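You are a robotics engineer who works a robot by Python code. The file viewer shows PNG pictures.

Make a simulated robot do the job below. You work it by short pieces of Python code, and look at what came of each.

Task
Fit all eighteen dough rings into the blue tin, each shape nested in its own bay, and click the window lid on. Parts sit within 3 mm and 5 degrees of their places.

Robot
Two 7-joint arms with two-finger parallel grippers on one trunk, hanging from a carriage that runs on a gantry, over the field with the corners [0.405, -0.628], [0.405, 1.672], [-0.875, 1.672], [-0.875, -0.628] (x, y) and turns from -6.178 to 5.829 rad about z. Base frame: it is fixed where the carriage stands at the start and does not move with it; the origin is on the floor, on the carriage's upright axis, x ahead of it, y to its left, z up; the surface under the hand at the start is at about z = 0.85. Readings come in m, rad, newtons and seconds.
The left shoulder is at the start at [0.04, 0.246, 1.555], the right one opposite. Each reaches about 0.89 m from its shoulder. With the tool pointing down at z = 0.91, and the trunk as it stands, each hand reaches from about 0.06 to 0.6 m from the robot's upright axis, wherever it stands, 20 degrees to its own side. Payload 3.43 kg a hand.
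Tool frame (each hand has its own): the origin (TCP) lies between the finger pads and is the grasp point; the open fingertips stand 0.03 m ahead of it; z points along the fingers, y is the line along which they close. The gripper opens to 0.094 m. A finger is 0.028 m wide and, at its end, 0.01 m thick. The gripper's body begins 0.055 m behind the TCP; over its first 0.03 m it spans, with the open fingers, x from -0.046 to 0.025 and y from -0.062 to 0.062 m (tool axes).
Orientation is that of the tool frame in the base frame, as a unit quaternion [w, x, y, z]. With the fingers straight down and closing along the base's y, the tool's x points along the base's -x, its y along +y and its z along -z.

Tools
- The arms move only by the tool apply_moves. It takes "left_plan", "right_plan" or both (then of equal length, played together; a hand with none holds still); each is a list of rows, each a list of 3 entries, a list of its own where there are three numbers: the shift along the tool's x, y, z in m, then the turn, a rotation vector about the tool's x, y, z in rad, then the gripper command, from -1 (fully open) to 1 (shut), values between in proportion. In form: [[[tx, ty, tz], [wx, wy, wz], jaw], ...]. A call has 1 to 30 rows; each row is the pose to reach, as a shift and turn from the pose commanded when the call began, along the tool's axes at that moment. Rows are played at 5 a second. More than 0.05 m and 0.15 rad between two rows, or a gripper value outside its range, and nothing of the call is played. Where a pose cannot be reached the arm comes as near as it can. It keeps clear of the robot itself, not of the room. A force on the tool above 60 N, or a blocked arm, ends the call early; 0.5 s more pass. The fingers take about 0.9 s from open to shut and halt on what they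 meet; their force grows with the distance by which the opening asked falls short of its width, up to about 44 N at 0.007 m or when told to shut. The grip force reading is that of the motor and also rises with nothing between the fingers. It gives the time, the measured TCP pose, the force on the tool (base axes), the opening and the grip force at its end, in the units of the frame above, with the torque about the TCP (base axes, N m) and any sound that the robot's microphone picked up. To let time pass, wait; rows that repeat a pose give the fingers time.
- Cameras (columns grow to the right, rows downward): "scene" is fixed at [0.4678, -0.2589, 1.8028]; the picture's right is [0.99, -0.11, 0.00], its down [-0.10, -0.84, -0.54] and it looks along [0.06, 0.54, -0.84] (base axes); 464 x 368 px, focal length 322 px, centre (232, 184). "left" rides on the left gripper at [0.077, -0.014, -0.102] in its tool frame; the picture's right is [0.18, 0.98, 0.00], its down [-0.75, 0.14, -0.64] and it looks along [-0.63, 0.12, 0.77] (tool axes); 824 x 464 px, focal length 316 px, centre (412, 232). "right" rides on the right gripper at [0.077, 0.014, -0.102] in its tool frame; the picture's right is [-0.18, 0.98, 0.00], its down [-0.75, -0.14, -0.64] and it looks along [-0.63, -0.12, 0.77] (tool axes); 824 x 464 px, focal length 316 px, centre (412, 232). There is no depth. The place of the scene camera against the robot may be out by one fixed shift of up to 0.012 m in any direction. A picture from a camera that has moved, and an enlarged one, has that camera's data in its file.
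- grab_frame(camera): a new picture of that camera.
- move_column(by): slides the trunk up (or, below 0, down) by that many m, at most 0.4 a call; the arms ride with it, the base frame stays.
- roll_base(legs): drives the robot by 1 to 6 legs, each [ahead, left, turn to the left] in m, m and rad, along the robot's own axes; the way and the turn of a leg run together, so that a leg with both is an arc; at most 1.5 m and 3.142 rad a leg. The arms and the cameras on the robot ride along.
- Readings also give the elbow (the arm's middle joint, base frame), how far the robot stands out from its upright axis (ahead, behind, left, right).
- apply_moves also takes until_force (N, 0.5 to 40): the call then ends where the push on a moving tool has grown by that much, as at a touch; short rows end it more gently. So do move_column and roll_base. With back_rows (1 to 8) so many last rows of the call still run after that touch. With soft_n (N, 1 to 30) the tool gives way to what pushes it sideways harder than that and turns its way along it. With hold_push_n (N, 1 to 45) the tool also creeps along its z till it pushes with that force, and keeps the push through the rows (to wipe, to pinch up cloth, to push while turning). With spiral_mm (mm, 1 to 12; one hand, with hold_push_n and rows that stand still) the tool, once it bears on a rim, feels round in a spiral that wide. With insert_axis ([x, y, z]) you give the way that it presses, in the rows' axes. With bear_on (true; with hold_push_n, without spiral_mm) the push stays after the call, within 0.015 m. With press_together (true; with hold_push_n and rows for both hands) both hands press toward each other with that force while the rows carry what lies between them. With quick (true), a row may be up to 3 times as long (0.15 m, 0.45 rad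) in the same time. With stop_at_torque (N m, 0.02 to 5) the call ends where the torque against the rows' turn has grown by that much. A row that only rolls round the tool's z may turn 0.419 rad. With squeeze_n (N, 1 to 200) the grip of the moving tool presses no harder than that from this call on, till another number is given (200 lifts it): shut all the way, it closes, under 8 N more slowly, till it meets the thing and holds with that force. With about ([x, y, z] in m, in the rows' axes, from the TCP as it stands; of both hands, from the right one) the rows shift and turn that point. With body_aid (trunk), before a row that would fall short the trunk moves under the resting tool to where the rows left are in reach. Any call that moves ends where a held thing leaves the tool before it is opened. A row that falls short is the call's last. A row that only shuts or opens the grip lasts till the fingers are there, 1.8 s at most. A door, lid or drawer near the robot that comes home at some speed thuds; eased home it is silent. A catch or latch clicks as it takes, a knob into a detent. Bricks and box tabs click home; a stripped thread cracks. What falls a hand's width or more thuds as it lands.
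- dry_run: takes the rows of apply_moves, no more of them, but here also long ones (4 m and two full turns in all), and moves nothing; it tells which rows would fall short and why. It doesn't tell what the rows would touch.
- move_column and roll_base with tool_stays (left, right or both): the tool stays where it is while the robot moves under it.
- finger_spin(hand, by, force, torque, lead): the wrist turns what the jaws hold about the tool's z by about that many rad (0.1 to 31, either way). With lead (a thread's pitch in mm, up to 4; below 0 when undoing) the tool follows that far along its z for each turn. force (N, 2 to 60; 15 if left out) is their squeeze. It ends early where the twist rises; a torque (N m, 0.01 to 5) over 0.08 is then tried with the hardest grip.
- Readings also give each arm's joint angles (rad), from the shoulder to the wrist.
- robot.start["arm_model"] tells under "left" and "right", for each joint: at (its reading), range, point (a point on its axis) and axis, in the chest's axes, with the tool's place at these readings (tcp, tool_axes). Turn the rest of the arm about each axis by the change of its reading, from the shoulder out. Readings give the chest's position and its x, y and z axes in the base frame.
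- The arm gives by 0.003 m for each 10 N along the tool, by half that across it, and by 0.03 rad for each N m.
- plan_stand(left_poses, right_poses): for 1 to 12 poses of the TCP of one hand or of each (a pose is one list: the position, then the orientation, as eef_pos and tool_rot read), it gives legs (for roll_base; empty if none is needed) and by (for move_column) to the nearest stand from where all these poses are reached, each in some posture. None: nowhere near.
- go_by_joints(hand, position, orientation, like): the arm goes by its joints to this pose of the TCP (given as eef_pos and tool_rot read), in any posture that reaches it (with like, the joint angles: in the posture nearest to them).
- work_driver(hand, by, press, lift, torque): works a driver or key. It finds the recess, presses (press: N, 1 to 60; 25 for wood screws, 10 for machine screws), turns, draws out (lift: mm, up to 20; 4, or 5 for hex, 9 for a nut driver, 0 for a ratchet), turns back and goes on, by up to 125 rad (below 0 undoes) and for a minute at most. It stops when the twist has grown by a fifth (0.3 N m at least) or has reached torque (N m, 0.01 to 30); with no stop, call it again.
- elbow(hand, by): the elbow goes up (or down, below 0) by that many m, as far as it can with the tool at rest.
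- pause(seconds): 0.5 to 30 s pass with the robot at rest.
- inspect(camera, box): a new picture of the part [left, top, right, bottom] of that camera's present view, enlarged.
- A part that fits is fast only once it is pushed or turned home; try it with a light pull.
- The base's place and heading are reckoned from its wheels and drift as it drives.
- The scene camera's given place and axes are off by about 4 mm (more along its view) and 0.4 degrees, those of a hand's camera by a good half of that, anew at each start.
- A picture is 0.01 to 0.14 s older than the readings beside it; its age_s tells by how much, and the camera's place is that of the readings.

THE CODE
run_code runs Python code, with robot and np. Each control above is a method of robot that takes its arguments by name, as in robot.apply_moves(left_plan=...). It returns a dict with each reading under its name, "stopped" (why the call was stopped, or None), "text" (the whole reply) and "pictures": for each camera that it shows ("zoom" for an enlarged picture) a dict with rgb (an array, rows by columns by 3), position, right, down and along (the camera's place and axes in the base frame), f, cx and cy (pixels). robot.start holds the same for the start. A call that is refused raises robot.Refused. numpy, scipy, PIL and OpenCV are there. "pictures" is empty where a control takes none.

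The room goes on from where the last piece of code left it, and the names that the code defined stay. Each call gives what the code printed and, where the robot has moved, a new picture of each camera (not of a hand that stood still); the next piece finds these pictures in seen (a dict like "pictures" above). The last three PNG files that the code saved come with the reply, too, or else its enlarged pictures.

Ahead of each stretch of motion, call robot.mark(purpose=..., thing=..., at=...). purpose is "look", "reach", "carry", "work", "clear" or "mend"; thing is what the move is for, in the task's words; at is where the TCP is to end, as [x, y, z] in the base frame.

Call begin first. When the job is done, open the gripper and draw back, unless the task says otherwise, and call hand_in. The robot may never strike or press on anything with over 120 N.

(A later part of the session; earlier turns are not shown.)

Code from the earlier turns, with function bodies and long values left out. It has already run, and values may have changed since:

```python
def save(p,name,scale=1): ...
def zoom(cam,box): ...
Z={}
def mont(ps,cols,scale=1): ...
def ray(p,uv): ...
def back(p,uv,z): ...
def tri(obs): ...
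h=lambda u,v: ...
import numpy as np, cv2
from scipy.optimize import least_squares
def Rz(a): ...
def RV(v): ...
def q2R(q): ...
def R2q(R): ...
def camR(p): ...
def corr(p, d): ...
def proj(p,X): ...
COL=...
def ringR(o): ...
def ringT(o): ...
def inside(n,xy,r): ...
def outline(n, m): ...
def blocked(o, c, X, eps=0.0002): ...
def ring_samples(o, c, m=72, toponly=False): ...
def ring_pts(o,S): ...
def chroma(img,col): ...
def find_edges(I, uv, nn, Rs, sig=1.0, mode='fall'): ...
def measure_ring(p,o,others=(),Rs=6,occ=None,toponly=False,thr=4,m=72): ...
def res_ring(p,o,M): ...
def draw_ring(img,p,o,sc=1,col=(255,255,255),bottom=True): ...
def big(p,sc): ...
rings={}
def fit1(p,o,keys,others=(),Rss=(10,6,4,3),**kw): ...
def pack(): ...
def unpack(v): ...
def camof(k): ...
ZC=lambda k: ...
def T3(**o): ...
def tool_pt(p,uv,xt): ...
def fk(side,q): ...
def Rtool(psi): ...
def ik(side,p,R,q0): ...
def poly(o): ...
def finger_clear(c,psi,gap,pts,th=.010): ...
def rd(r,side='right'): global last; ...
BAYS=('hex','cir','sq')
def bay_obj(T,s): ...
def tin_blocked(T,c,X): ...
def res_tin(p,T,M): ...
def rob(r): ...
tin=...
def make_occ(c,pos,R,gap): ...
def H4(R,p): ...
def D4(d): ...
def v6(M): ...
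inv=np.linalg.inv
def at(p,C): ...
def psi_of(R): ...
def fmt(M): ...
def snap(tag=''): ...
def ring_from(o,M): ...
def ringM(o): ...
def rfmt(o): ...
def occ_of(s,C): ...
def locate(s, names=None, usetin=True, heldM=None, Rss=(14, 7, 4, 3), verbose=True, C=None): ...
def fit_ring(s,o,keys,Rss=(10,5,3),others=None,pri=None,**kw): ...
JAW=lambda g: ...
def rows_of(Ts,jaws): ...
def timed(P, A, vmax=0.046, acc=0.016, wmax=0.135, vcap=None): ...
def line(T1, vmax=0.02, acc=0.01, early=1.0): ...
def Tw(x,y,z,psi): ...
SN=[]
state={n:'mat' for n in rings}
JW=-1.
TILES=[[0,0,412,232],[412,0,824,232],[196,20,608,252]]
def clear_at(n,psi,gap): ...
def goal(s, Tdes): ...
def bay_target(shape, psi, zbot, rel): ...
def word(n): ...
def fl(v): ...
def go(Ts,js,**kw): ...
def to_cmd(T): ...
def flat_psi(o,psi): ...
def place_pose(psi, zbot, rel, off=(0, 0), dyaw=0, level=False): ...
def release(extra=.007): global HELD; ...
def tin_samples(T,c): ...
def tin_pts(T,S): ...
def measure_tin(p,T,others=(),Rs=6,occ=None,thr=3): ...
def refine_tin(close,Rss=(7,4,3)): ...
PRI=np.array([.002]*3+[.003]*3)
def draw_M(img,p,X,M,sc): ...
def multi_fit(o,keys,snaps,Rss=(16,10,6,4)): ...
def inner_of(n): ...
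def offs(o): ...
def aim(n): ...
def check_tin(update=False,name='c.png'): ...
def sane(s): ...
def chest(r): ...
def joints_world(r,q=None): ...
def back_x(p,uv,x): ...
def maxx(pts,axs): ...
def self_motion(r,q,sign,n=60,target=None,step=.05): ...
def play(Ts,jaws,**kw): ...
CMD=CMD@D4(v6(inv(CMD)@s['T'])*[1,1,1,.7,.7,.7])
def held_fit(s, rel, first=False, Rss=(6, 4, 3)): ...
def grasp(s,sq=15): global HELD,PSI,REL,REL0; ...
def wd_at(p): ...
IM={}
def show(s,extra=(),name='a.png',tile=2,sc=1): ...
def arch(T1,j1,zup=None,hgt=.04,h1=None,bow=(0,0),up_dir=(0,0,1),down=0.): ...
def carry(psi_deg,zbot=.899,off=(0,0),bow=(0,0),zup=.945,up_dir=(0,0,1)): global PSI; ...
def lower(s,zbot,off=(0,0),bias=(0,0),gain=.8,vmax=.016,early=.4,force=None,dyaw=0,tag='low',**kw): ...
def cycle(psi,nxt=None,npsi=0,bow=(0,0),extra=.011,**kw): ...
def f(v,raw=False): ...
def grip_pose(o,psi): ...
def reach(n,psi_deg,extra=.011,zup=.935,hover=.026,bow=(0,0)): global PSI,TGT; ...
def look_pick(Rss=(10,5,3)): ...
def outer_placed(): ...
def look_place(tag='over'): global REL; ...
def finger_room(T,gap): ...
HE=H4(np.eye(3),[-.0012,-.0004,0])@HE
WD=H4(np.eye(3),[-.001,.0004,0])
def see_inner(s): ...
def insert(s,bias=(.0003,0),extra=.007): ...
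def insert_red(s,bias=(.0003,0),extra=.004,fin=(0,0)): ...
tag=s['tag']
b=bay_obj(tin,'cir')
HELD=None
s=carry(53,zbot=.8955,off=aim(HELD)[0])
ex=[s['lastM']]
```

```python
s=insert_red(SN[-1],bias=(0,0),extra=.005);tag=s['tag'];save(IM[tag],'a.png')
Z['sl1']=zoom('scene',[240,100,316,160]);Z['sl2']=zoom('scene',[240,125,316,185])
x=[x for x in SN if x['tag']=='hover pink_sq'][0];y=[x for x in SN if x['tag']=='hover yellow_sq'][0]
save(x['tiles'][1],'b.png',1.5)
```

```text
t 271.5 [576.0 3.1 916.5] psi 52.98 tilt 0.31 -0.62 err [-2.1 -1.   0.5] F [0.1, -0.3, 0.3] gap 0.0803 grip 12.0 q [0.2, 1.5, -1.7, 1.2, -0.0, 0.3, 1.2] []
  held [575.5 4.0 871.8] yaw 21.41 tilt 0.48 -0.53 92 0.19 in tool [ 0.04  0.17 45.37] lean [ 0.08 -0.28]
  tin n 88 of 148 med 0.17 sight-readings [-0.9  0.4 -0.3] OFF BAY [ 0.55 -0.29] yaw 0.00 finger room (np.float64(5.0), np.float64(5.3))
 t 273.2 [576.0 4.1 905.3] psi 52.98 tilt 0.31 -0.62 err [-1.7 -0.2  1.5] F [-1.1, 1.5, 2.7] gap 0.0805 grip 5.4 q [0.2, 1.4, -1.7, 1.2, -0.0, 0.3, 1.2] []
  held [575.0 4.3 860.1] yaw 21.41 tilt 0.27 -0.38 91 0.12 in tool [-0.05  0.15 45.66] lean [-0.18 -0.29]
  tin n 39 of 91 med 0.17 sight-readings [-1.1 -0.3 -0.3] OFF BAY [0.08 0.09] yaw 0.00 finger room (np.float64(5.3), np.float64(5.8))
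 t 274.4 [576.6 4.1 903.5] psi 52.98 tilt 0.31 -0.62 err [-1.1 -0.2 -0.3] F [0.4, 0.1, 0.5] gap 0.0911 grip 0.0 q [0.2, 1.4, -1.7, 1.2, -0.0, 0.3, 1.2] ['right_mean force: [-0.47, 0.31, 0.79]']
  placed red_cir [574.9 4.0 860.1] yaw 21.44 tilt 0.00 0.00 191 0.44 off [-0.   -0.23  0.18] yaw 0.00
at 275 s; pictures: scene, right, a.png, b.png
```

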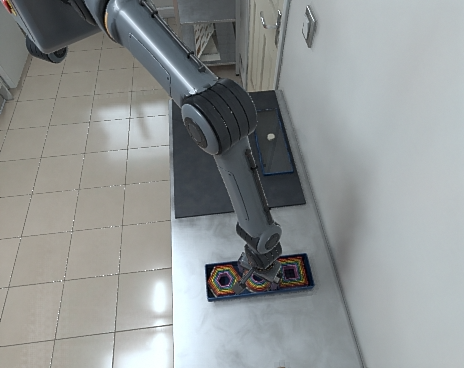

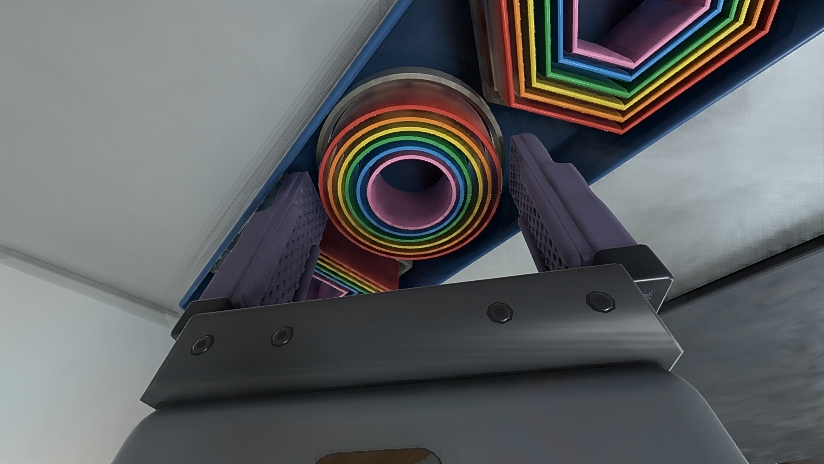

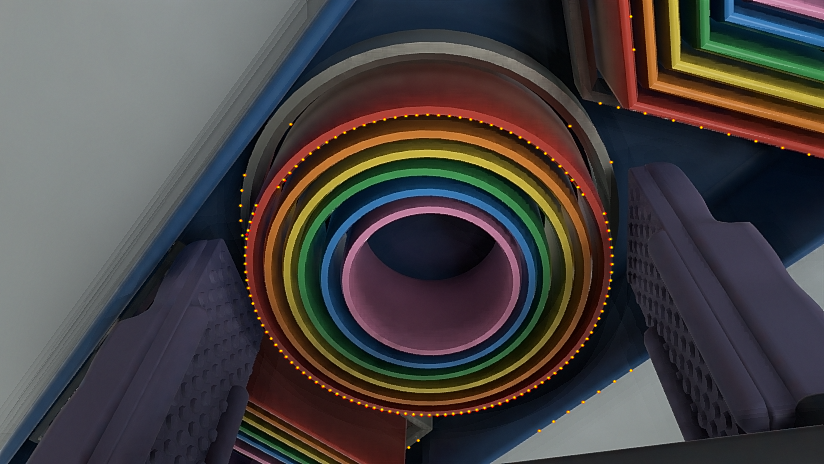

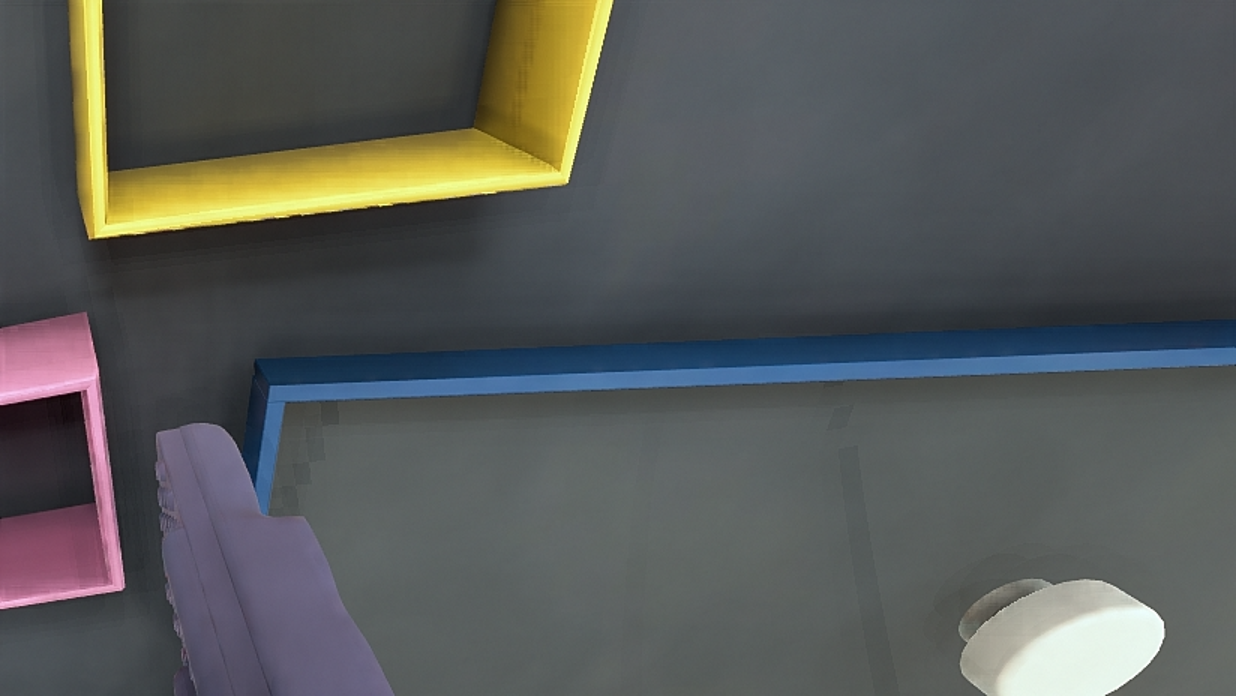

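```python
s=snap('check');s['good']=False;HELD='red_cir';state['red_cir']='tin'
locate(s,names=['red_hex','orange_hex','yellow_hex'],C=SN[-2]['C'],Rss=(4,3));print('room',finger_room(s['T'],.0911),finger_room(s['T'],.085));HELD=None
print(last['text'].split('right_eef_pos')[1])
lib10=r'''
def lid_samples(Ld,c):
    # rows: unit x,y, inner, top, tangent(3), into(3)
    R=ringR(Ld);cl=(c-ringT(Ld))@R-[0,0,Ld['H']];rows=[]
    for nn,m in(((1,0),26),((-1,0),26),((0,1),80),((0,-1),80)):
        nn=np.array(nn,float);t=np.array([-nn[1],nn[0]])
        for s in np.linspace(-1,1,m)*(.85 if m==26 else .95):
            p=nn+t*s;f=(cl[:2]-p*[Ld['L']/2,Ld['W']/2])@nn/cl[2]
            if f<-.02: rows.append(np.r_[p,0,1,t,0,-nn,0])
            if f>.02: rows.append(np.r_[p,1,1,t,0,nn,0])
            if f>.12: rows.append(np.r_[p,0,0,t,0,0,0,1]);rows.append(np.r_[p,0,2,t,0,-nn,0])
    return np.array(rows)
def lid_pts(Ld,S):
    L=np.c_[S[:,0]*(Ld['L']/2-S[:,2]*Ld['t']),S[:,1]*(Ld['W']/2-S[:,2]*Ld['t']),(S[:,3]>0)*Ld['H']]
    return L@ringR(Ld).T+ringT(Ld)
def measure_lid(p,Ld,others=(),Rs=6,occ=None,thr=2.5,bottom=True):
    c=p['position'];S=lid_samples(Ld,c)
    if not bottom: S=S[S[:,3]>0]
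    X=lid_pts(Ld,S);R=ringR(Ld);fr=(X-c)@p['along']>0.02;S=S[fr];X=X[fr]
    if len(S)==0: return None
    uv=proj(p,X);t=proj(p,X+S[:,4:7]@R.T*1e-4)-uv;t/=np.linalg.norm(t,axis=1,keepdims=True)
    nn=np.stack([t[:,1],-t[:,0]],1);into=proj(p,X+S[:,7:10]@R.T*1e-4)-uv;nn*=-np.sign((nn*into).sum(1))[:,None]
    Hh,W=p['rgb'].shape[:2];ok=(uv[:,0]>4)&(uv[:,0]<W-4)&(uv[:,1]>4)&(uv[:,1]<Hh-4)
    dn=nn@camR(p)[:,:2].T;Xo=X+dn*.0012;Xi=X-dn*.0012
    for q in others: ok&=~(blocked(q,c,Xo)|blocked(q,c,Xi))
    if occ is not None: ok&=~(occ(Xo)|occ(Xi))
    if ok.sum()==0: return None
    S,uv,nn=S[ok],uv[ok],nn[ok];cache=p.setdefault('cache',{})
    if '_cblue' not in cache: cache['_cblue']=chroma(p['rgb'],COL['blue'])
    if 'g' not in cache: cache['g']=p['rgb'][...,1].astype(np.float32)
    off=np.zeros(len(S));g=off.copy();w=S[:,3]==2
    for m,ch in((~w,'_cblue'),(w,'g')):
        if m.any(): off[m],g[m]=find_edges(cache[ch],uv[m],nn[m],Rs)
    k=g>thr
    if k.sum()==0: return None
    return dict(S=S[k],uv=(uv+off[:,None]*nn)[k],nn=nn[k],g=g[k])
def res_lid(p,Ld,M): return ((proj(p,lid_pts(Ld,M['S']))-M['uv'])*M['nn']).sum(1)
'''
open('lib10.py','w').write(lib10);exec(lib10)
pA=ZC('s4');pB=ZC('s2')
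cs=[back(pA,h(1366-928,545),.8758),back(pA,h(1730-928,503),.8758),back(pB,h(1597-928,313),.8758),back(pB,h(1277-928,342),.8758)];print(np.array(cs))
c=np.mean(cs,0);e=(cs[2]+cs[3]-cs[0]-cs[1])/2
lid=dict(x=c[0],y=c[1],z=.8625,yaw=np.arctan2(e[1],e[0]),tx=0,ty=0,L=np.linalg.norm(e),W=np.linalg.norm(cs[1]-cs[0]),H=.0133,t=.003)
lv=[(ZC(k),None) for k in('s2','s4','r3')]
for x in SN:
    if x['tag'] in('hover pink_hex','hover pink_sq','hover blue_sq','hover yellow_sq','hover red_cir','hover yellow_cir'): lv+=[(at(p,x['C']),occ_of(x,x['C'])) for p in x['tiles'][:2]]
keys=['x','y','z','yaw','L','W','H','t']
for Rs in(8,5,3):
    Ms=[(p,measure_lid(p,lid,Rs=Rs,occ=oc)) for p,oc in lv];Ms=[(p,M) for p,M in Ms if M is not None and len(M['S'])>10]
    def f(v,raw=False):
        q=dict(lid);q.update(zip(keys,v));a=[res_lid(p,q,M) for p,M in Ms];return a if raw else rob(np.concatenate(a)/max(.7,Rs/4))
    r=least_squares(f,[lid[k] for k in keys],x_scale='jac');lid.update(zip(keys,r.x))
print({k:round(float(v)*1000,1) for k,v in lid.items()},np.degrees(lid['yaw']),[(len(a),round(float(np.median(abs(a))),2)) for a in f(r.x,True)])
check_tin()
```

```text
locate: n 114 med 0.26 | tool by sight [574.6 4.1 904.5] psi 52.85 tilt 0.18 -0.72 | by readings [575.2 4.5 904.4] psi 52.92 tilt 0.31 -0.65 | cmd [576.7 4.7 903.8] psi 53.00 tilt -0.05 -0.32
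room (np.float64(2.2), np.float64(1.3)) (np.float64(4.0), np.float64(3.6))
: [0.5766, 0.0041, 0.9035]
right_tool_rot: [0.006, -0.446, 0.895, 0.0]
right_wrist_force: [0.4, 0.1, 0.5]
right_mean force: [-0.47, 0.31, 0.79]
right_torque: [0.01, 0.02, 0.02]
right_finger_gap: 0.0911
right_grip_force: 0.0
right_joint angles: [0.201, 1.438, -1.744, 1.173, -0.017, 0.267, 1.241]
right_elbow: [0.4956, 0.1005, 1.4328]
right joints allow a turn about the tool's z of: [1.745, -4.363]
trunk travel left (down, up): [-0.663, 0.118]
robot x, y, heading: [0.1388, 0.5581, 0.576]
stands out: [0.328, 0.103, 0.483, 0.766]
chest position: [0.1409, 0.5601, 1.5083]
chest axes: [[0.8391, 0.544, 0.0], [-0.544, 0.8391, 0.0], [0.0, 0.0, 1.0]]
stops so far: 1
[[0.6523 0.3552 0.8758]
 [0.7585 0.3564 0.8758]
 [0.7593 0.6652 0.8758]
 [0.6528 0.6656 0.8758]]
{'x': 706.3, 'y': 512.1, 'z': 861.9, 'yaw': 1568.8, 'tx': 0.0, 'ty': 0.0, 'L': 310.7, 'W': 106.8, 'H': 12.2, 't': 3.0} 89.88539192085308 [(198, 0.2), (283, 0.19), (213, 0.15), (21, 0.7), (131, 0.91), (36, 1.01), (132, 0.09), (110, 0.16), (15, 0.38), (20, 0.2), (17, 0.55), (21, 0.21), (106, 0.18), (16, 0.67), (157, 0.13), (110, 0.78), (140, 0.21), (89, 0.13)]
 tin moved [-0.36  0.   -0.04] 224 0.23
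 hex | pink -0.3 0.4 0.3 (d 0.1 n68) | blue -0.3 -0.5 0.1 (d 0.1 n68) | green 0.1 0.5 -0.2 (d 0.1 n68) | yellow 0.6 -0.2 -0.3 (d 0.1 n67) | orange 0.5 -0.3 -0.3 (d 0.1 n63) | red 0.4 0.2 -0.4 (d 0.1 n61)
 cir | pink -0.7 0.1 0.0 (d 0.1 n29) | blue -0.2 -0.3 0.0 (d 0.1 n29) | green 0.3 -1.1 0.0 (d 0.1 n26) | yellow -0.0 -0.1 0.0 (d 0.2 n25) | orange 0.2 0.0 0.0 (d 0.4 n27) | red -0.2 -0.1 0.0 (d 0.2 n29)
 sq | pink -0.2 -0.6 0.2 (d 0.1 n65) | blue -0.9 -0.3 -0.1 (d 0.1 n65) | green 0.0 -0.0 -0.1 (d 0.1 n61) | yellow 0.2 -0.4 -0.1 (d 0.1 n60) | orange 0.4 -0.3 -0.2 (d 0.2 n57) | red 1.2 0.1 -0.1 (d 0.5 n53)
at 275 s; pictures: c.png
```

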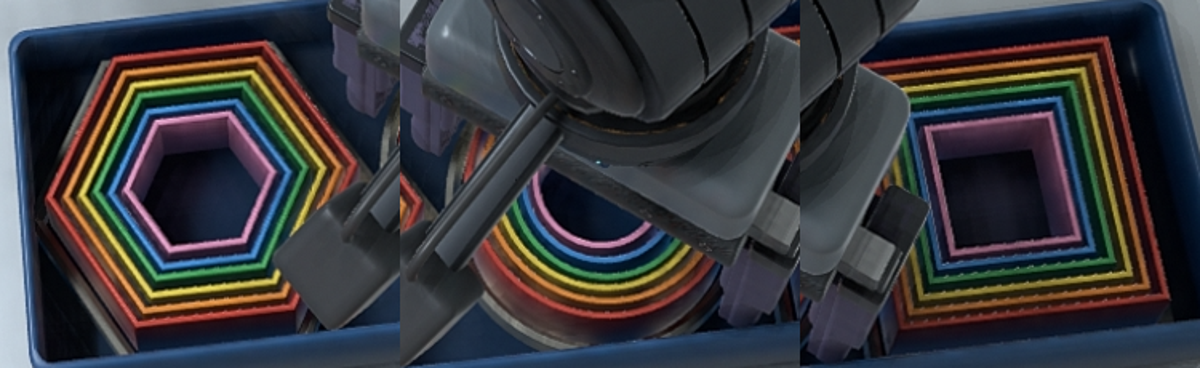

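```python
robot.mark(purpose='clear',thing='red round dough ring',at=fl(CMD[:3,3]+[0,0,.03]))
r=play([CMD.copy()],[JAW(.0855)])
if r['right_finger_gap']<.088:
    T1=to_cmd(Tw(.635,.50,.945,0.))
    Ts,js=arch(T1,JAW(.044),zup=.935,hgt=.03,h1=.0)
    robot.mark(purpose='reach',thing='window lid',at=[.706,.512,.906])
    go(Ts,js)
    sm=self_motion(last,last['right_joint angles'],-1,n=24,step=.2);print([(round(float(P[3,2]),3),float(maxx(P,A_)[1]),round(float(q[4]),2)) for q,P,A_,mg in sm])
    check_tin(update=True)
```

```text
t 275.5 [576.6 4.1 903.5] psi 52.98 tilt 0.31 -0.62 err [-1.1 -0.2 -0.3] F [1.1, -0.4, -0.4] gap 0.0870 grip 0.1 q [0.2, 1.4, -1.7, 1.2, -0.0, 0.3, 1.2] ['right_mean force: [0.3, -0.03, 0.25]']
 t 279.0 [636.3 501.1 946.5] psi -0.34 tilt 0.11 -0.34 err [-0.4  0.3  4.4] F [-0.2, -1.3, 0.0] gap 0.0440 grip 0.0 q [0.7, 0.9, -1.4, 1.6, -1.0, -0.5, 2.6] []
   elbow z 1.35 reach in x [0.667 0.73  0.693]
[(1.346, 0.73, -1.04), (1.332, 0.733, -1.09), (1.317, 0.734, -1.14), (1.302, 0.736, -1.19), (1.286, 0.737, -1.24), (1.27, 0.737, -1.29), (1.254, 0.736, -1.34), (1.238, 0.734, -1.39), (1.223, 0.731, -1.43), (1.21, 0.727, -1.47)]
 tin moved [-0.36  0.06 -0.03] 341 0.17
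 hex | pink -0.2 0.3 0.3 (d 0.0 n68) | blue -0.3 -0.5 0.1 (d 0.0 n68) | green 0.1 0.4 -0.3 (d 0.0 n68) | yellow 0.6 -0.2 -0.4 (d 0.0 n70) | orange 0.5 -0.4 -0.4 (d 0.0 n70) | red 0.4 0.1 -0.4 (d 0.0 n70)
 cir | pink -0.7 0.1 0.0 (d 0.0 n70) | blue -0.2 -0.4 0.0 (d 0.0 n71) | green 0.3 -1.1 0.0 (d 0.0 n72) | yellow -0.0 -0.2 0.0 (d 0.0 n72) | orange 0.2 -0.1 0.0 (d 0.3 n73) | red -0.0 -0.1 0.0 (d 0.1 n72)
 sq | pink -0.3 -0.7 0.1 (d 0.0 n65) | blue -1.0 -0.4 -0.1 (d 0.0 n67) | green -0.0 -0.1 -0.1 (d 0.0 n68) | yellow 0.1 -0.4 -0.1 (d 0.0 n69) | orange 0.3 -0.4 -0.2 (d 0.0 n69) | red 1.0 0.0 -0.1 (d 0.3 n70)
at 279 s; pictures: scene, right, c.png
```

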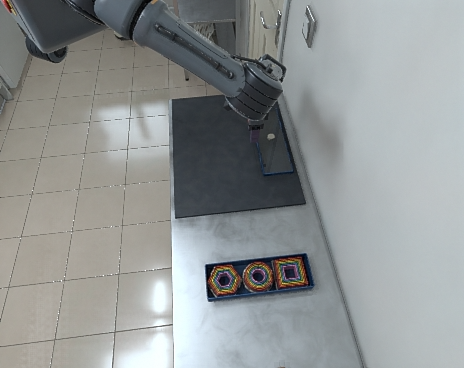

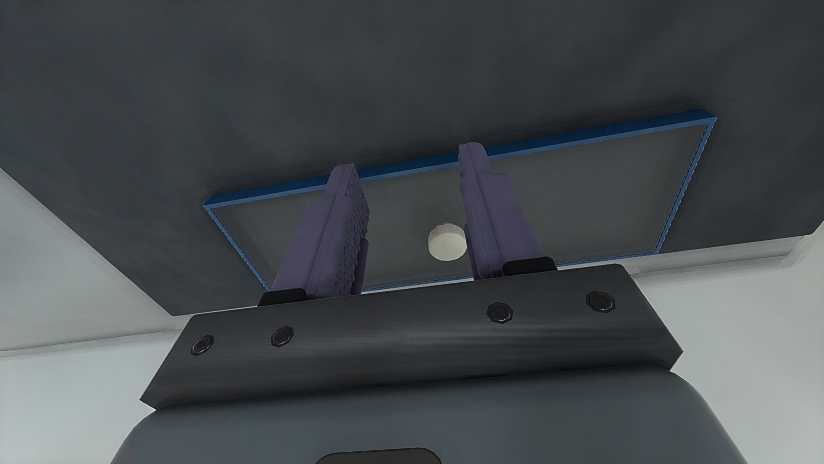

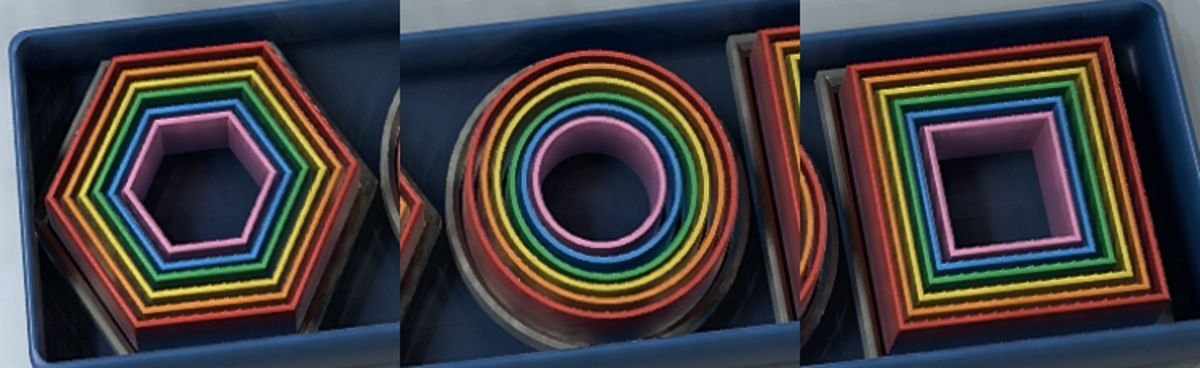

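```python
Tk=Tw(.706,.512,.906,0.)
for nm,tg,sg in(('here up',None,1),('knob up',Tk,1),('knob down',Tk,-1)):
    sm=self_motion(last,last['right_joint angles'],sg,n=12,step=.2,target=tg);print(nm)
    for q,P,A_,mg in sm: print('  ',q.round(2),P[3].round(3),maxx(P,A_),mg.min().round(2))
save(IM[tag][::4,::4],'a.png')
```

```text
here up
   [ 0.75  0.92 -1.39  1.59 -1.04 -0.47  2.64] [0.579 0.25  1.346] [0.667 0.73  0.693] 0.36
   [ 0.85  0.93 -1.54  1.6  -0.99 -0.43  2.69] [0.59  0.256 1.36 ] [0.677 0.728 0.692] 0.31
   [ 0.95  0.92 -1.69  1.61 -0.94 -0.39  2.74] [0.6   0.264 1.374] [0.686 0.725 0.69 ] 0.27
   [ 1.05  0.91 -1.84  1.61 -0.89 -0.34  2.79] [0.609 0.273 1.388] [0.694 0.722 0.689] 0.22
   [ 1.15  0.88 -1.99  1.62 -0.83 -0.3   2.84] [0.618 0.285 1.402] [0.701 0.718 0.687] 0.16
   [ 1.24  0.85 -2.14  1.63 -0.76 -0.27  2.89] [0.626 0.298 1.416] [0.707 0.714 0.685] 0.11
   [ 1.33  0.8  -2.28  1.64 -0.69 -0.23  2.95] [0.633 0.314 1.43 ] [0.712 0.71  0.683] 0.05
   [ 1.41  0.75 -2.42  1.65 -0.62 -0.19  3.02] [0.639 0.332 1.444] [0.714 0.705 0.681] -0.02
knob up
   [ 0.8   0.76 -1.41  1.18 -0.98 -0.34  2.42] [0.587 0.303 1.328] [0.675 0.791 0.767] 0.48
   [ 0.88  0.76 -1.56  1.2  -0.94 -0.28  2.49] [0.596 0.309 1.341] [0.683 0.788 0.766] 0.52
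   [ 0.96  0.76 -1.71  1.21 -0.89 -0.21  2.56] [0.604 0.316 1.353] [0.69  0.784 0.765] 0.45
   [ 1.04  0.74 -1.86  1.22 -0.83 -0.16  2.63] [0.612 0.324 1.366] [0.696 0.78  0.764] 0.38
   [ 1.12  0.72 -2.    1.24 -0.77 -0.1   2.7 ] [0.619 0.334 1.379] [0.701 0.775 0.762] 0.3
   [ 1.19  0.69 -2.15  1.25 -0.71 -0.05  2.77] [0.626 0.346 1.391] [0.704 0.77  0.76 ] 0.23
   [ 1.25  0.65 -2.29  1.27 -0.63 -0.01  2.86] [0.631 0.36  1.403] [0.706 0.764 0.758] 0.15
   [ 1.31  0.61 -2.43  1.28 -0.55  0.04  2.94] [0.634 0.375 1.414] [0.706 0.758 0.755] 0.06
   [ 1.36  0.55 -2.56  1.29 -0.47  0.07  3.03] [0.637 0.392 1.424] [0.703 0.753 0.751] -0.03
knob down
   [ 0.8   0.76 -1.41  1.18 -0.98 -0.34  2.42] [0.587 0.303 1.328] [0.675 0.791 0.767] 0.48
   [ 0.72  0.75 -1.26  1.17 -1.03 -0.41  2.35] [0.576 0.299 1.315] [0.665 0.792 0.768] 0.44
   [ 0.64  0.73 -1.11  1.16 -1.06 -0.48  2.28] [0.566 0.296 1.302] [0.655 0.793 0.768] 0.4
   [ 0.57  0.7  -0.96  1.15 -1.1  -0.56  2.21] [0.554 0.295 1.289] [0.644 0.793 0.768] 0.37
   [ 0.5   0.67 -0.81  1.14 -1.12 -0.64  2.14] [0.542 0.295 1.276] [0.631 0.792 0.767] 0.34
   [ 0.44  0.63 -0.67  1.13 -1.14 -0.72  2.06] [0.529 0.297 1.263] [0.618 0.789 0.766] 0.32
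   [ 0.38  0.59 -0.53  1.12 -1.16 -0.81  1.98] [0.516 0.3   1.251] [0.605 0.785 0.765] 0.31
   [ 0.33  0.53 -0.39  1.12 -1.16 -0.9   1.9 ] [0.501 0.306 1.239] [0.59  0.779 0.763] 0.3
   [ 0.29  0.48 -0.26  1.12 -1.16 -0.99  1.8 ] [0.487 0.313 1.227] [0.575 0.771 0.761] 0.31
   [ 0.25  0.42 -0.14  1.13 -1.13 -1.08  1.69] [0.472 0.321 1.217] [0.559 0.762 0.758] 0.34
   [ 0.22  0.36 -0.03  1.15 -1.09 -1.17  1.58] [0.457 0.33  1.207] [0.542 0.752 0.753] 0.38
   [ 0.2   0.3   0.06  1.17 -1.02 -1.24  1.45] [0.442 0.339 1.199] [0.526 0.744 0.758] 0.45
at 279 s; pictures: a.png
```

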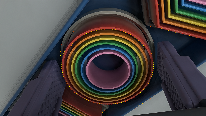

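```python
def lid_locate(s,Rss=(10,5,3),C=None):
    # camera against the lid lying on the mat
    C0=WD@s['Tm']@HE;C=C0.copy() if C is None else C
    for Rs in Rss:
        Ms=[(p,measure_lid(at(p,C),lid,Rs=Rs,occ=occ_of(s,C))) for p in s['tiles']];Ms=[(p,M) for p,M in Ms if M is not None]
        f=lambda d,raw=False:(lambda a:a if raw else np.r_[rob(a/max(.6,Rs/4))*.4,v6(inv(C0)@C@D4(d))/PRI])(np.concatenate([res_lid(at(p,C@D4(d)),lid,M) for p,M in Ms]))
        d=least_squares(f,np.zeros(6),x_scale=[1e-3]*3+[5e-3]*3).x;a=f(d,True);C=C@D4(d)
    s['C']=C;s['T']=C@inv(HE);s['Ms']=[];s['LM']=Ms
    print(' lid n',len(a),'med %.2f'%np.median(abs(a)),fmt(s['T']),'sight-readings',np.round((s['T']-s['Tm'])[:3,3]*1e3,1),'lid in tool',np.round((inv(s['T'])@ringM(lid))[:3,3]*1e3,1))
def show_lid(s,Ld,name='a.png'):
    ims=[]
    for p in s['tiles'][:2]:
        pc=at(p,s['C']);im=p['rgb'].copy()
        for q,M in s['LM']:
            if q is p: draw_M(im,pc,lid_pts(Ld,M['S']),M,1)
        for q,n,M in s['Ms']:
            if q is p: draw_M(im,pc,tin_pts(tin,M['S']) if n=='tin' else ring_pts(rings[n],M['S']),M,1)
        ims.append(im)
    save(np.hstack(ims),name)
TILES[0]=[0,40,412,272];TILES[1]=[412,20,824,252]
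s=snap('near lid');lid_locate(s);sA=s
r=robot.elbow(hand='right',by=.05);rd(r);_,P,A_=joints_world(r);print(r['stopped'],r['right_joint angles'],maxx(P,A_))
sm=self_motion(last,last['right_joint angles'],1,n=1,target=Tk);print(maxx(*sm[0][1:3]))
assert maxx(*sm[0][1:3]).max()<.783
T1=goal(s,Tw(lid['x'],lid['y'],.931,lid['yaw']-np.pi/2));Ts=line(T1,vmax=.018,early=.85)
go(Ts,[JW]*len(Ts));s=snap('hover lid');lid_locate(s);show_lid(s,lid)
```

```text
lid n 405 med 0.03 [635.0 500.6 945.3] psi -0.49 tilt 0.04 -0.39 sight-readings [-1.3 -0.3 -1.1] lid in tool [-70.6  12.1  84. ]
None [1.105, 0.892, -1.92, 1.616, -0.853, -0.323, 2.81] [0.697 0.72  0.688]
[0.698 0.778 0.763]
 t 281.7 [707.1 512.8 930.2] psi -0.00 tilt 0.11 -0.23 err [-0.8 -0.1  2.9] F [-0.3, -0.4, -0.4] gap 0.0440 grip 0.1 q [1.1, 0.8, -1.9, 1.3, -0.8, -0.2, 2.7] []
   elbow z 1.39 reach in x [0.701 0.779 0.763]
 lid n 331 med 0.08 [705.9 512.4 930.5] psi 0.09 tilt 0.08 -0.19 sight-readings [-1.  -0.4  0. ] lid in tool [-0.2 -0.4 68.7]
at 282 s; pictures: scene, right, a.png
```

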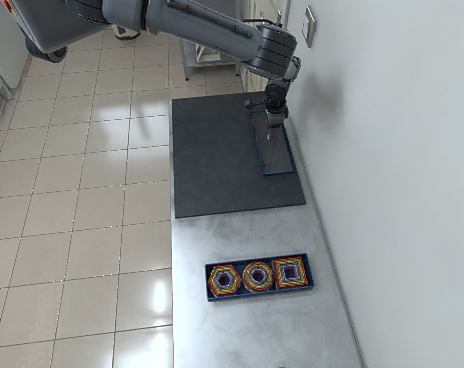

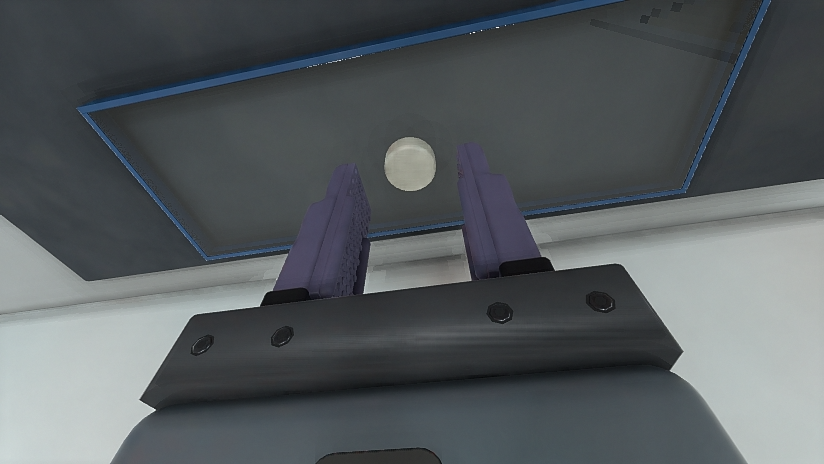

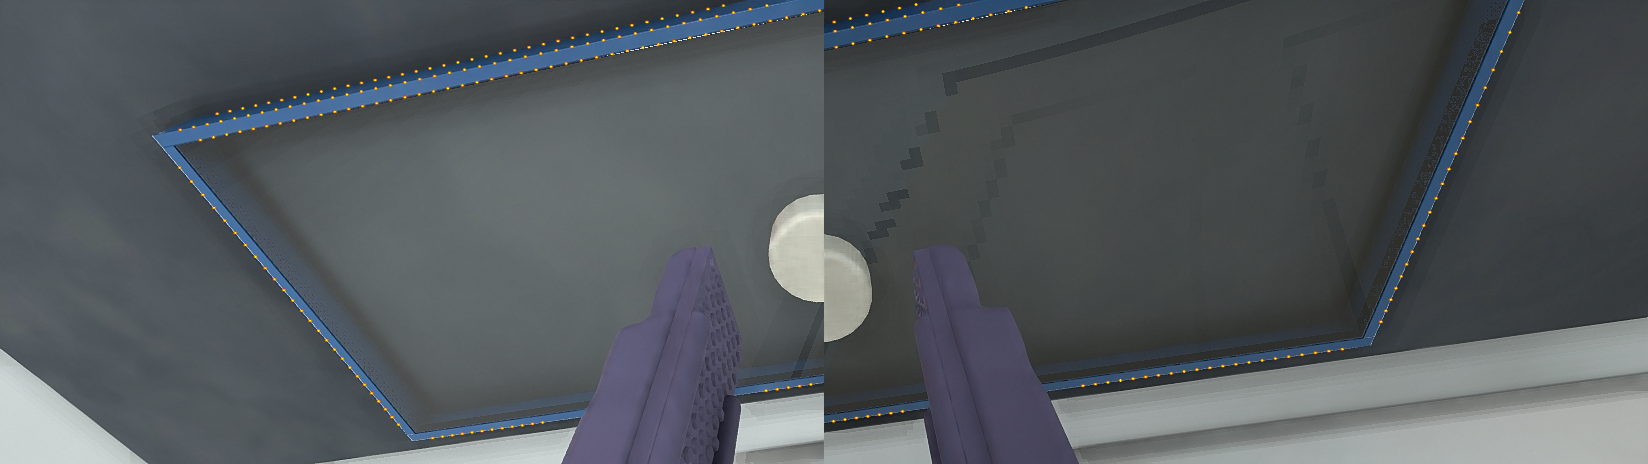

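```python
TILES[0]=[0,30,412,262];TILES[1]=[412,0,824,232]
Td=s['T'].copy();Td[:3,3]=[lid['x'],lid['y'],.9063];T1=goal(s,Td);Ts=line(T1,vmax=.01,early=.5)
r=play(Ts,[JW]*len(Ts),until_force=4);assert not r['stopped']
s=snap('at lid');s['good']=False;lid_locate(s)
rel=inv(s['T'])@ringM(lid);assert np.hypot(*rel[:2,3])<.003
play([CMD.copy()],[1.],squeeze_n=40)
s=snap('grip lid');s['good']=False;lid_locate(s);show_lid(s,lid);LREL=inv(s['T'])@ringM(lid);print(LREL)
```

```text
t 283.1 [708.5 512.1 906.7] psi 0.11 tilt 0.11 0.34 err [ 0.4 -0.5  3.6] F [-0.3, -0.3, -0.2] gap 0.0440 grip 0.1 q [1.1, 0.7, -1.9, 1.2, -0.8, -0.1, 2.6] []
   elbow z 1.37 reach in x [0.697 0.779 0.765]
 lid n 327 med 0.09 [706.6 512.0 907.1] psi 0.08 tilt 0.11 0.28 sight-readings [-1.5 -0.2  0.1] lid in tool [ 0.1  0.1 45.2]
 t 284.3 [708.2 512.1 906.5] psi 0.11 tilt 0.11 0.34 err [ 0.1 -0.5  3.4] F [-0.2, 0.5, -0.2] gap 0.0247 grip 43.6 q [1.1, 0.7, -1.9, 1.2, -0.8, -0.1, 2.6] ['right_mean force: [0.14, 0.25, 0.04]']
   elbow z 1.37 reach in x [0.697 0.78  0.766]
 lid n 331 med 0.08 [706.4 512.1 906.8] psi 0.10 tilt 0.14 0.30 sight-readings [-1.5 -0.   0.1] lid in tool [-0.1 -0.1 44.9]
[[-0.0038  1.      0.0052 -0.0001]
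 [ 1.      0.0037  0.0024 -0.0001]
 [ 0.0024  0.0052 -1.      0.0449]
 [ 0.      0.      0.      1.    ]]
at 284 s; pictures: scene, right, a.png
```

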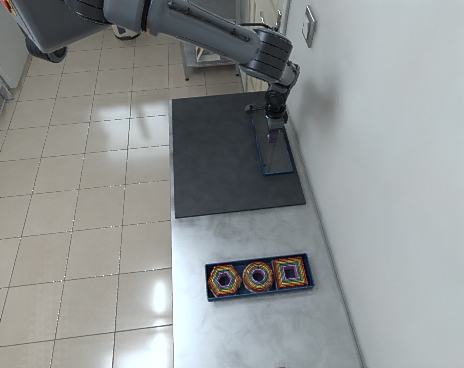

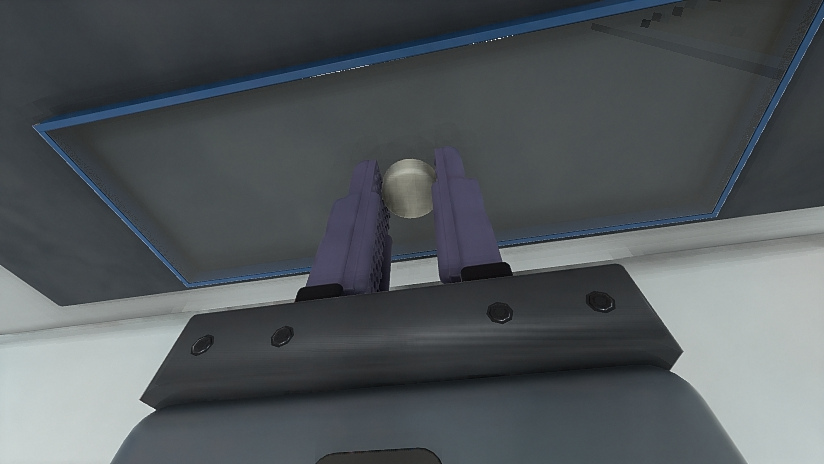

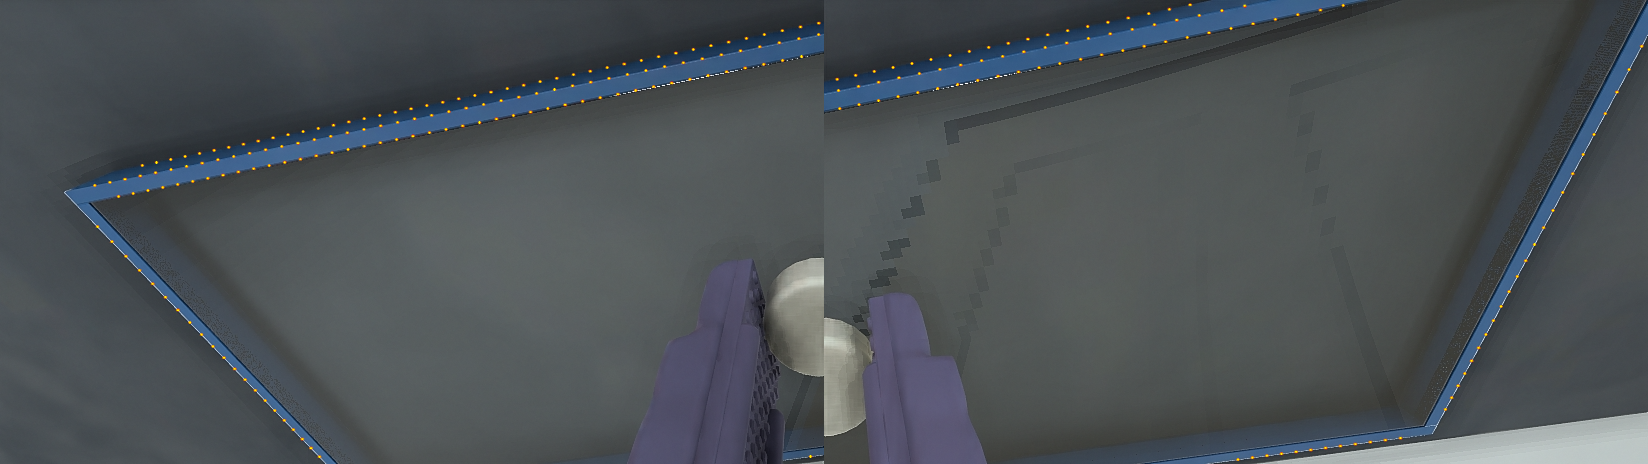

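```python
def lid_target(z,rel,off=(0,0)):
    q=dict(lid);q.update(x=tin['x']+off[0],y=tin['y']+off[1],z=z,yaw=tin['yaw']+np.pi,tx=0,ty=0);return ringM(q)@inv(rel)
T1=to_cmd(lid_target(.9,LREL));print(fmt(T1))
_timed=timed
timed=lambda P,A,**k:_timed(P,A,**{**dict(vmax=.036,acc=.012,wmax=.11),**k})
Ts,js=arch(T1,1.,zup=.93,hgt=.04,h1=.035,bow=(-.07,0),down=.016);timed=_timed
cor=np.array([[a*lid['L']/2,b*lid['W']/2,0,1] for a in(1,-1) for b in(1,-1)]).T
print(len(Ts),[(round(float((T@LREL@cor)[0].max()),3),round(float((T@LREL@cor)[1].min()),2),round(float((T@LREL@cor)[2].min()),3)) for T in Ts])
assert len(Ts)<=30 and max((T@LREL@cor)[0].max() for T in Ts)<.775
robot.mark(purpose='carry',thing='window lid',at=fl(to_cmd(lid_target(.882,LREL))[:3,3]))
go(Ts,js)
s=snap('over lid');save(np.hstack([p['rgb'] for p in s['tiles'][:2]]),'a.png')
```

```text
[578.1 4.7 944.1] psi 89.78 tilt -0.30 0.14
21 [(0.762, 0.36, 0.866), (0.762, 0.36, 0.886), (0.755, 0.33, 0.898), (0.748, 0.3, 0.905), (0.741, 0.27, 0.911), (0.735, 0.24, 0.915), (0.73, 0.21, 0.919), (0.726, 0.18, 0.922), (0.723, 0.15, 0.924), (0.721, 0.13, 0.927), (0.72, 0.1, 0.929), (0.72, 0.08, 0.93), (0.72, 0.05, 0.931), (0.722, 0.03, 0.932), (0.724, 0.01, 0.931), (0.726, -0.01, 0.93), (0.73, -0.03, 0.928), (0.733, -0.04, 0.923), (0.734, -0.05, 0.915), (0.734, -0.05, 0.906), (0.734, -0.05, 0.899)]
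 t 288.8 [576.4 4.0 944.9] psi 89.68 tilt -0.16 -0.32 err [-1.7 -0.7  0.8] F [-0.4, 0.1, -0.4] gap 0.0247 grip 44.3 q [0.8, 1.6, -2.3, 1.3, -0.1, 0.2, 0.6] []
at 289 s; pictures: scene, right, a.png
```

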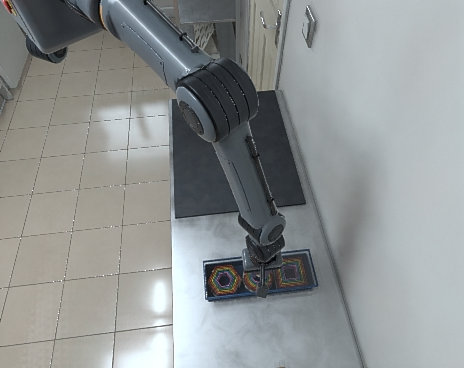

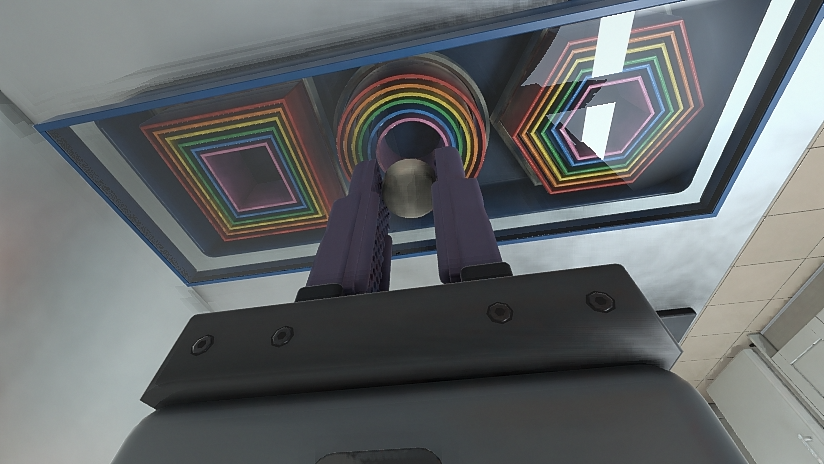

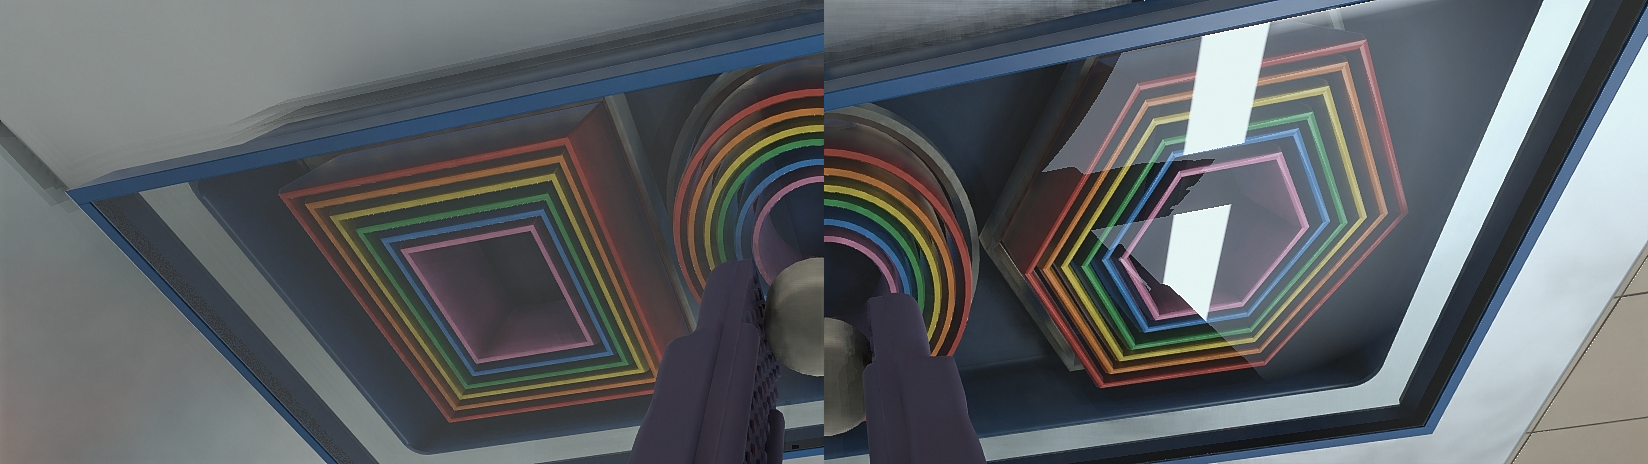

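```python
def lid_block(Ld,c):
    R=ringR(Ld);T=ringT(Ld);cl=(c-T)@R
    def occ(X):
        Xl=(X-T)@R;ds=[]
        for z in(0,Ld['H']):
            zz=np.maximum(z,Xl[:,2]);P=Xl+((zz-Xl[:,2])/(cl[2]-Xl[:,2]))[:,None]*(cl-Xl);ds.append(np.maximum(abs(P[:,0])-Ld['L']/2,abs(P[:,1])-Ld['W']/2))
        out=(np.maximum(*ds)>-Ld['t']-.0008)&(np.minimum(*ds)<.0008)
        for z in(Ld['H']+.008,Ld['H']+.016):
            P=Xl+((z-Xl[:,2])/(cl[2]-Xl[:,2]))[:,None]*(cl-Xl);out|=np.hypot(P[:,0],P[:,1])<.015
        return out
    return occ
_occ_of=occ_of
def look_lid(tag,s=None,Rss=(9,5,4,3)):
    global LREL,occ_of
    if s is None: s=snap(tag)
    # the lid in the hand
    T=WD@s['Tm'];C=T@HE;ref=LREL.copy();d=np.zeros(6)
    for Rs in(6,3):
        Ld=ring_from(lid,T@ref@D4(d));Ms=[(p,measure_lid(at(p,C),Ld,Rs=Rs,occ=_occ_of(s,C),bottom=False)) for p in s['tiles']];Ms=[(p,M) for p,M in Ms if M is not None]
        f=lambda d,raw=False:(lambda a:a if raw else np.r_[rob(a/max(.6,Rs/4))*.4,d/[.001,.001,.001,.01,.01,.01]])(np.concatenate([res_lid(at(p,C),ring_from(lid,T@ref@D4(d)),M) for p,M in Ms]))
        d=least_squares(f,d,x_scale=[1e-3]*3+[5e-3]*3).x
    a=f(d,True);LREL=ref@D4(d);s['LM']=Ms
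    print('  lid in hand moved',np.round(d[:3]*1e3,2),np.round(np.degrees(d[3:]),2),len(a),'med %.2f'%np.median(abs(a)))
    def occ2(s_,C_):
        a=_occ_of(s_,C_);b=lid_block(ring_from(lid,C_@inv(HE)@LREL),C_[:3,3]);return lambda X:a(X)|b(X)
    occ_of=occ2
    try: locate(s,names=[c+'_'+sh for sh in BAYS for c in('red','yellow','pink')],Rss=Rss)
    finally: occ_of=_occ_of
    Ld=ring_from(lid,s['T']@LREL);s['lid']=Ld;e=Rz(tin['yaw']).T@(ringT(Ld)-[tin['x'],tin['y'],tin['zt']])
    print('  LID vs tin',np.round(e*1e3,2),'yaw %.2f tilt %.2f %.2f'%tuple(np.degrees([(Ld['yaw']-tin['yaw']+np.pi/2)%np.pi-np.pi/2,Ld['tx'],Ld['ty']])),'tin pts',sum(len(M['S']) for _,n,M in s['Ms'] if n=='tin'))
    show_lid(s,Ld);return s
s=look_lid('over lid',SN[-1])
```

```text
lid in hand moved [ 0.08 -0.1  -0.12] [ 0.02 -0.02 -0.  ] 247 med 0.42
 locate: n 691 med 0.19 | tool by sight [575.0 4.7 945.0] psi 89.71 tilt -0.38 -0.28 | by readings [574.8 4.5 945.3] psi 89.64 tilt -0.19 -0.29 | cmd [577.1 5.1 944.1] psi 89.78 tilt -0.30 0.14
  LID vs tin [0.34 0.4  8.3 ] yaw -0.08 tilt -0.10 -0.39 tin pts 169
at 289 s; pictures: a.png
```

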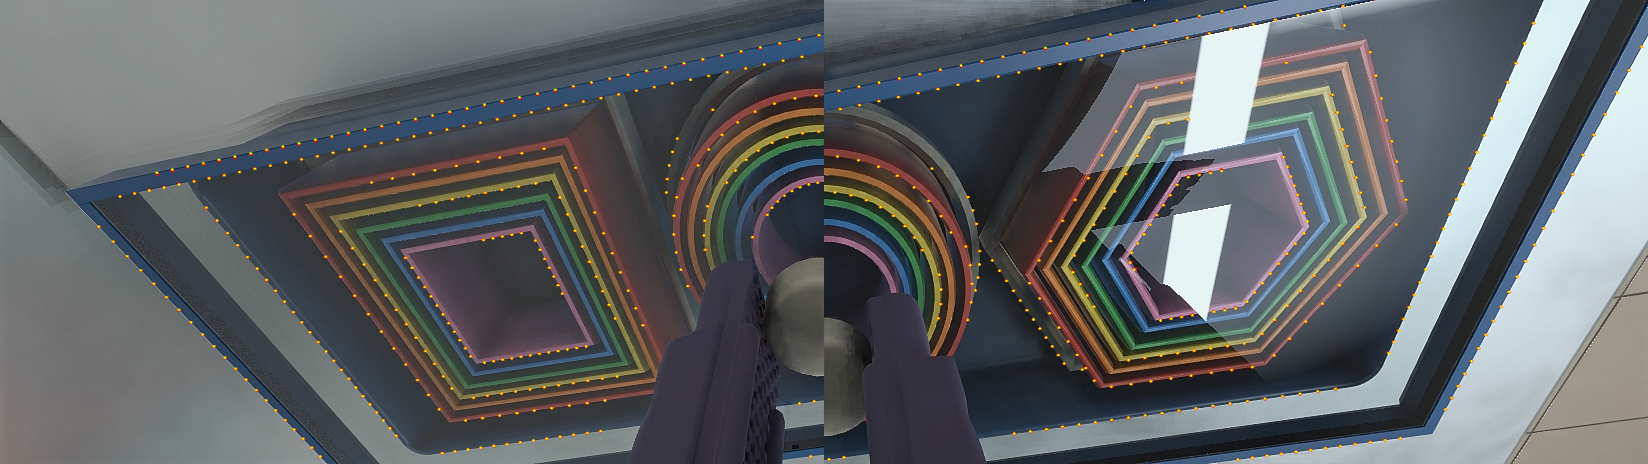

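```python
def lid_goal(s,dz,gain=.7,rgain=.7,rthr=.2):
    Ld=s['lid'];c=ringT(Ld);rv=-np.array([Ld['tx'],Ld['ty'],(Ld['yaw']-tin['yaw']+np.pi/2)%np.pi-np.pi/2]);rv=np.where(abs(rv)>np.radians(rthr),rv*rgain,0)
    sh=np.r_[(np.array([tin['x'],tin['y']])-c[:2])*gain,tin['zt']+dz-c[2]]
    return goal(s,H4(np.eye(3),c+sh)@H4(RV(rv),[0,0,0])@H4(np.eye(3),-c)@s['T'])
Ts=line(lid_goal(s,.0022),vmax=.003,early=.6);play(Ts,[1.]*len(Ts));s=look_lid('entry lid')
```

```text
t 289.7 [576.0 3.7 938.2] psi 89.68 tilt 0.00 0.16 err [-2.  -0.7  0.2] F [-1.3, 0.2, -1.0] gap 0.0247 grip 44.2 q [0.8, 1.5, -2.3, 1.3, -0.1, 0.2, 0.6] []
  lid in hand moved [ 0.05 -0.02  0.  ] [ 0.02  0.02 -0.02] 248 med 0.44
 locate: n 618 med 0.18 | tool by sight [574.3 4.6 938.5] psi 89.67 tilt -0.31 0.18 | by readings [574.2 4.2 939.3] psi 89.71 tilt -0.10 0.12 | cmd [577.0 4.8 938.0] psi 89.79 tilt -0.30 0.41
  LID vs tin [-0.76  0.33  1.83] yaw -0.14 tilt -0.05 0.04 tin pts 113
at 290 s; pictures: scene, right, a.png
```

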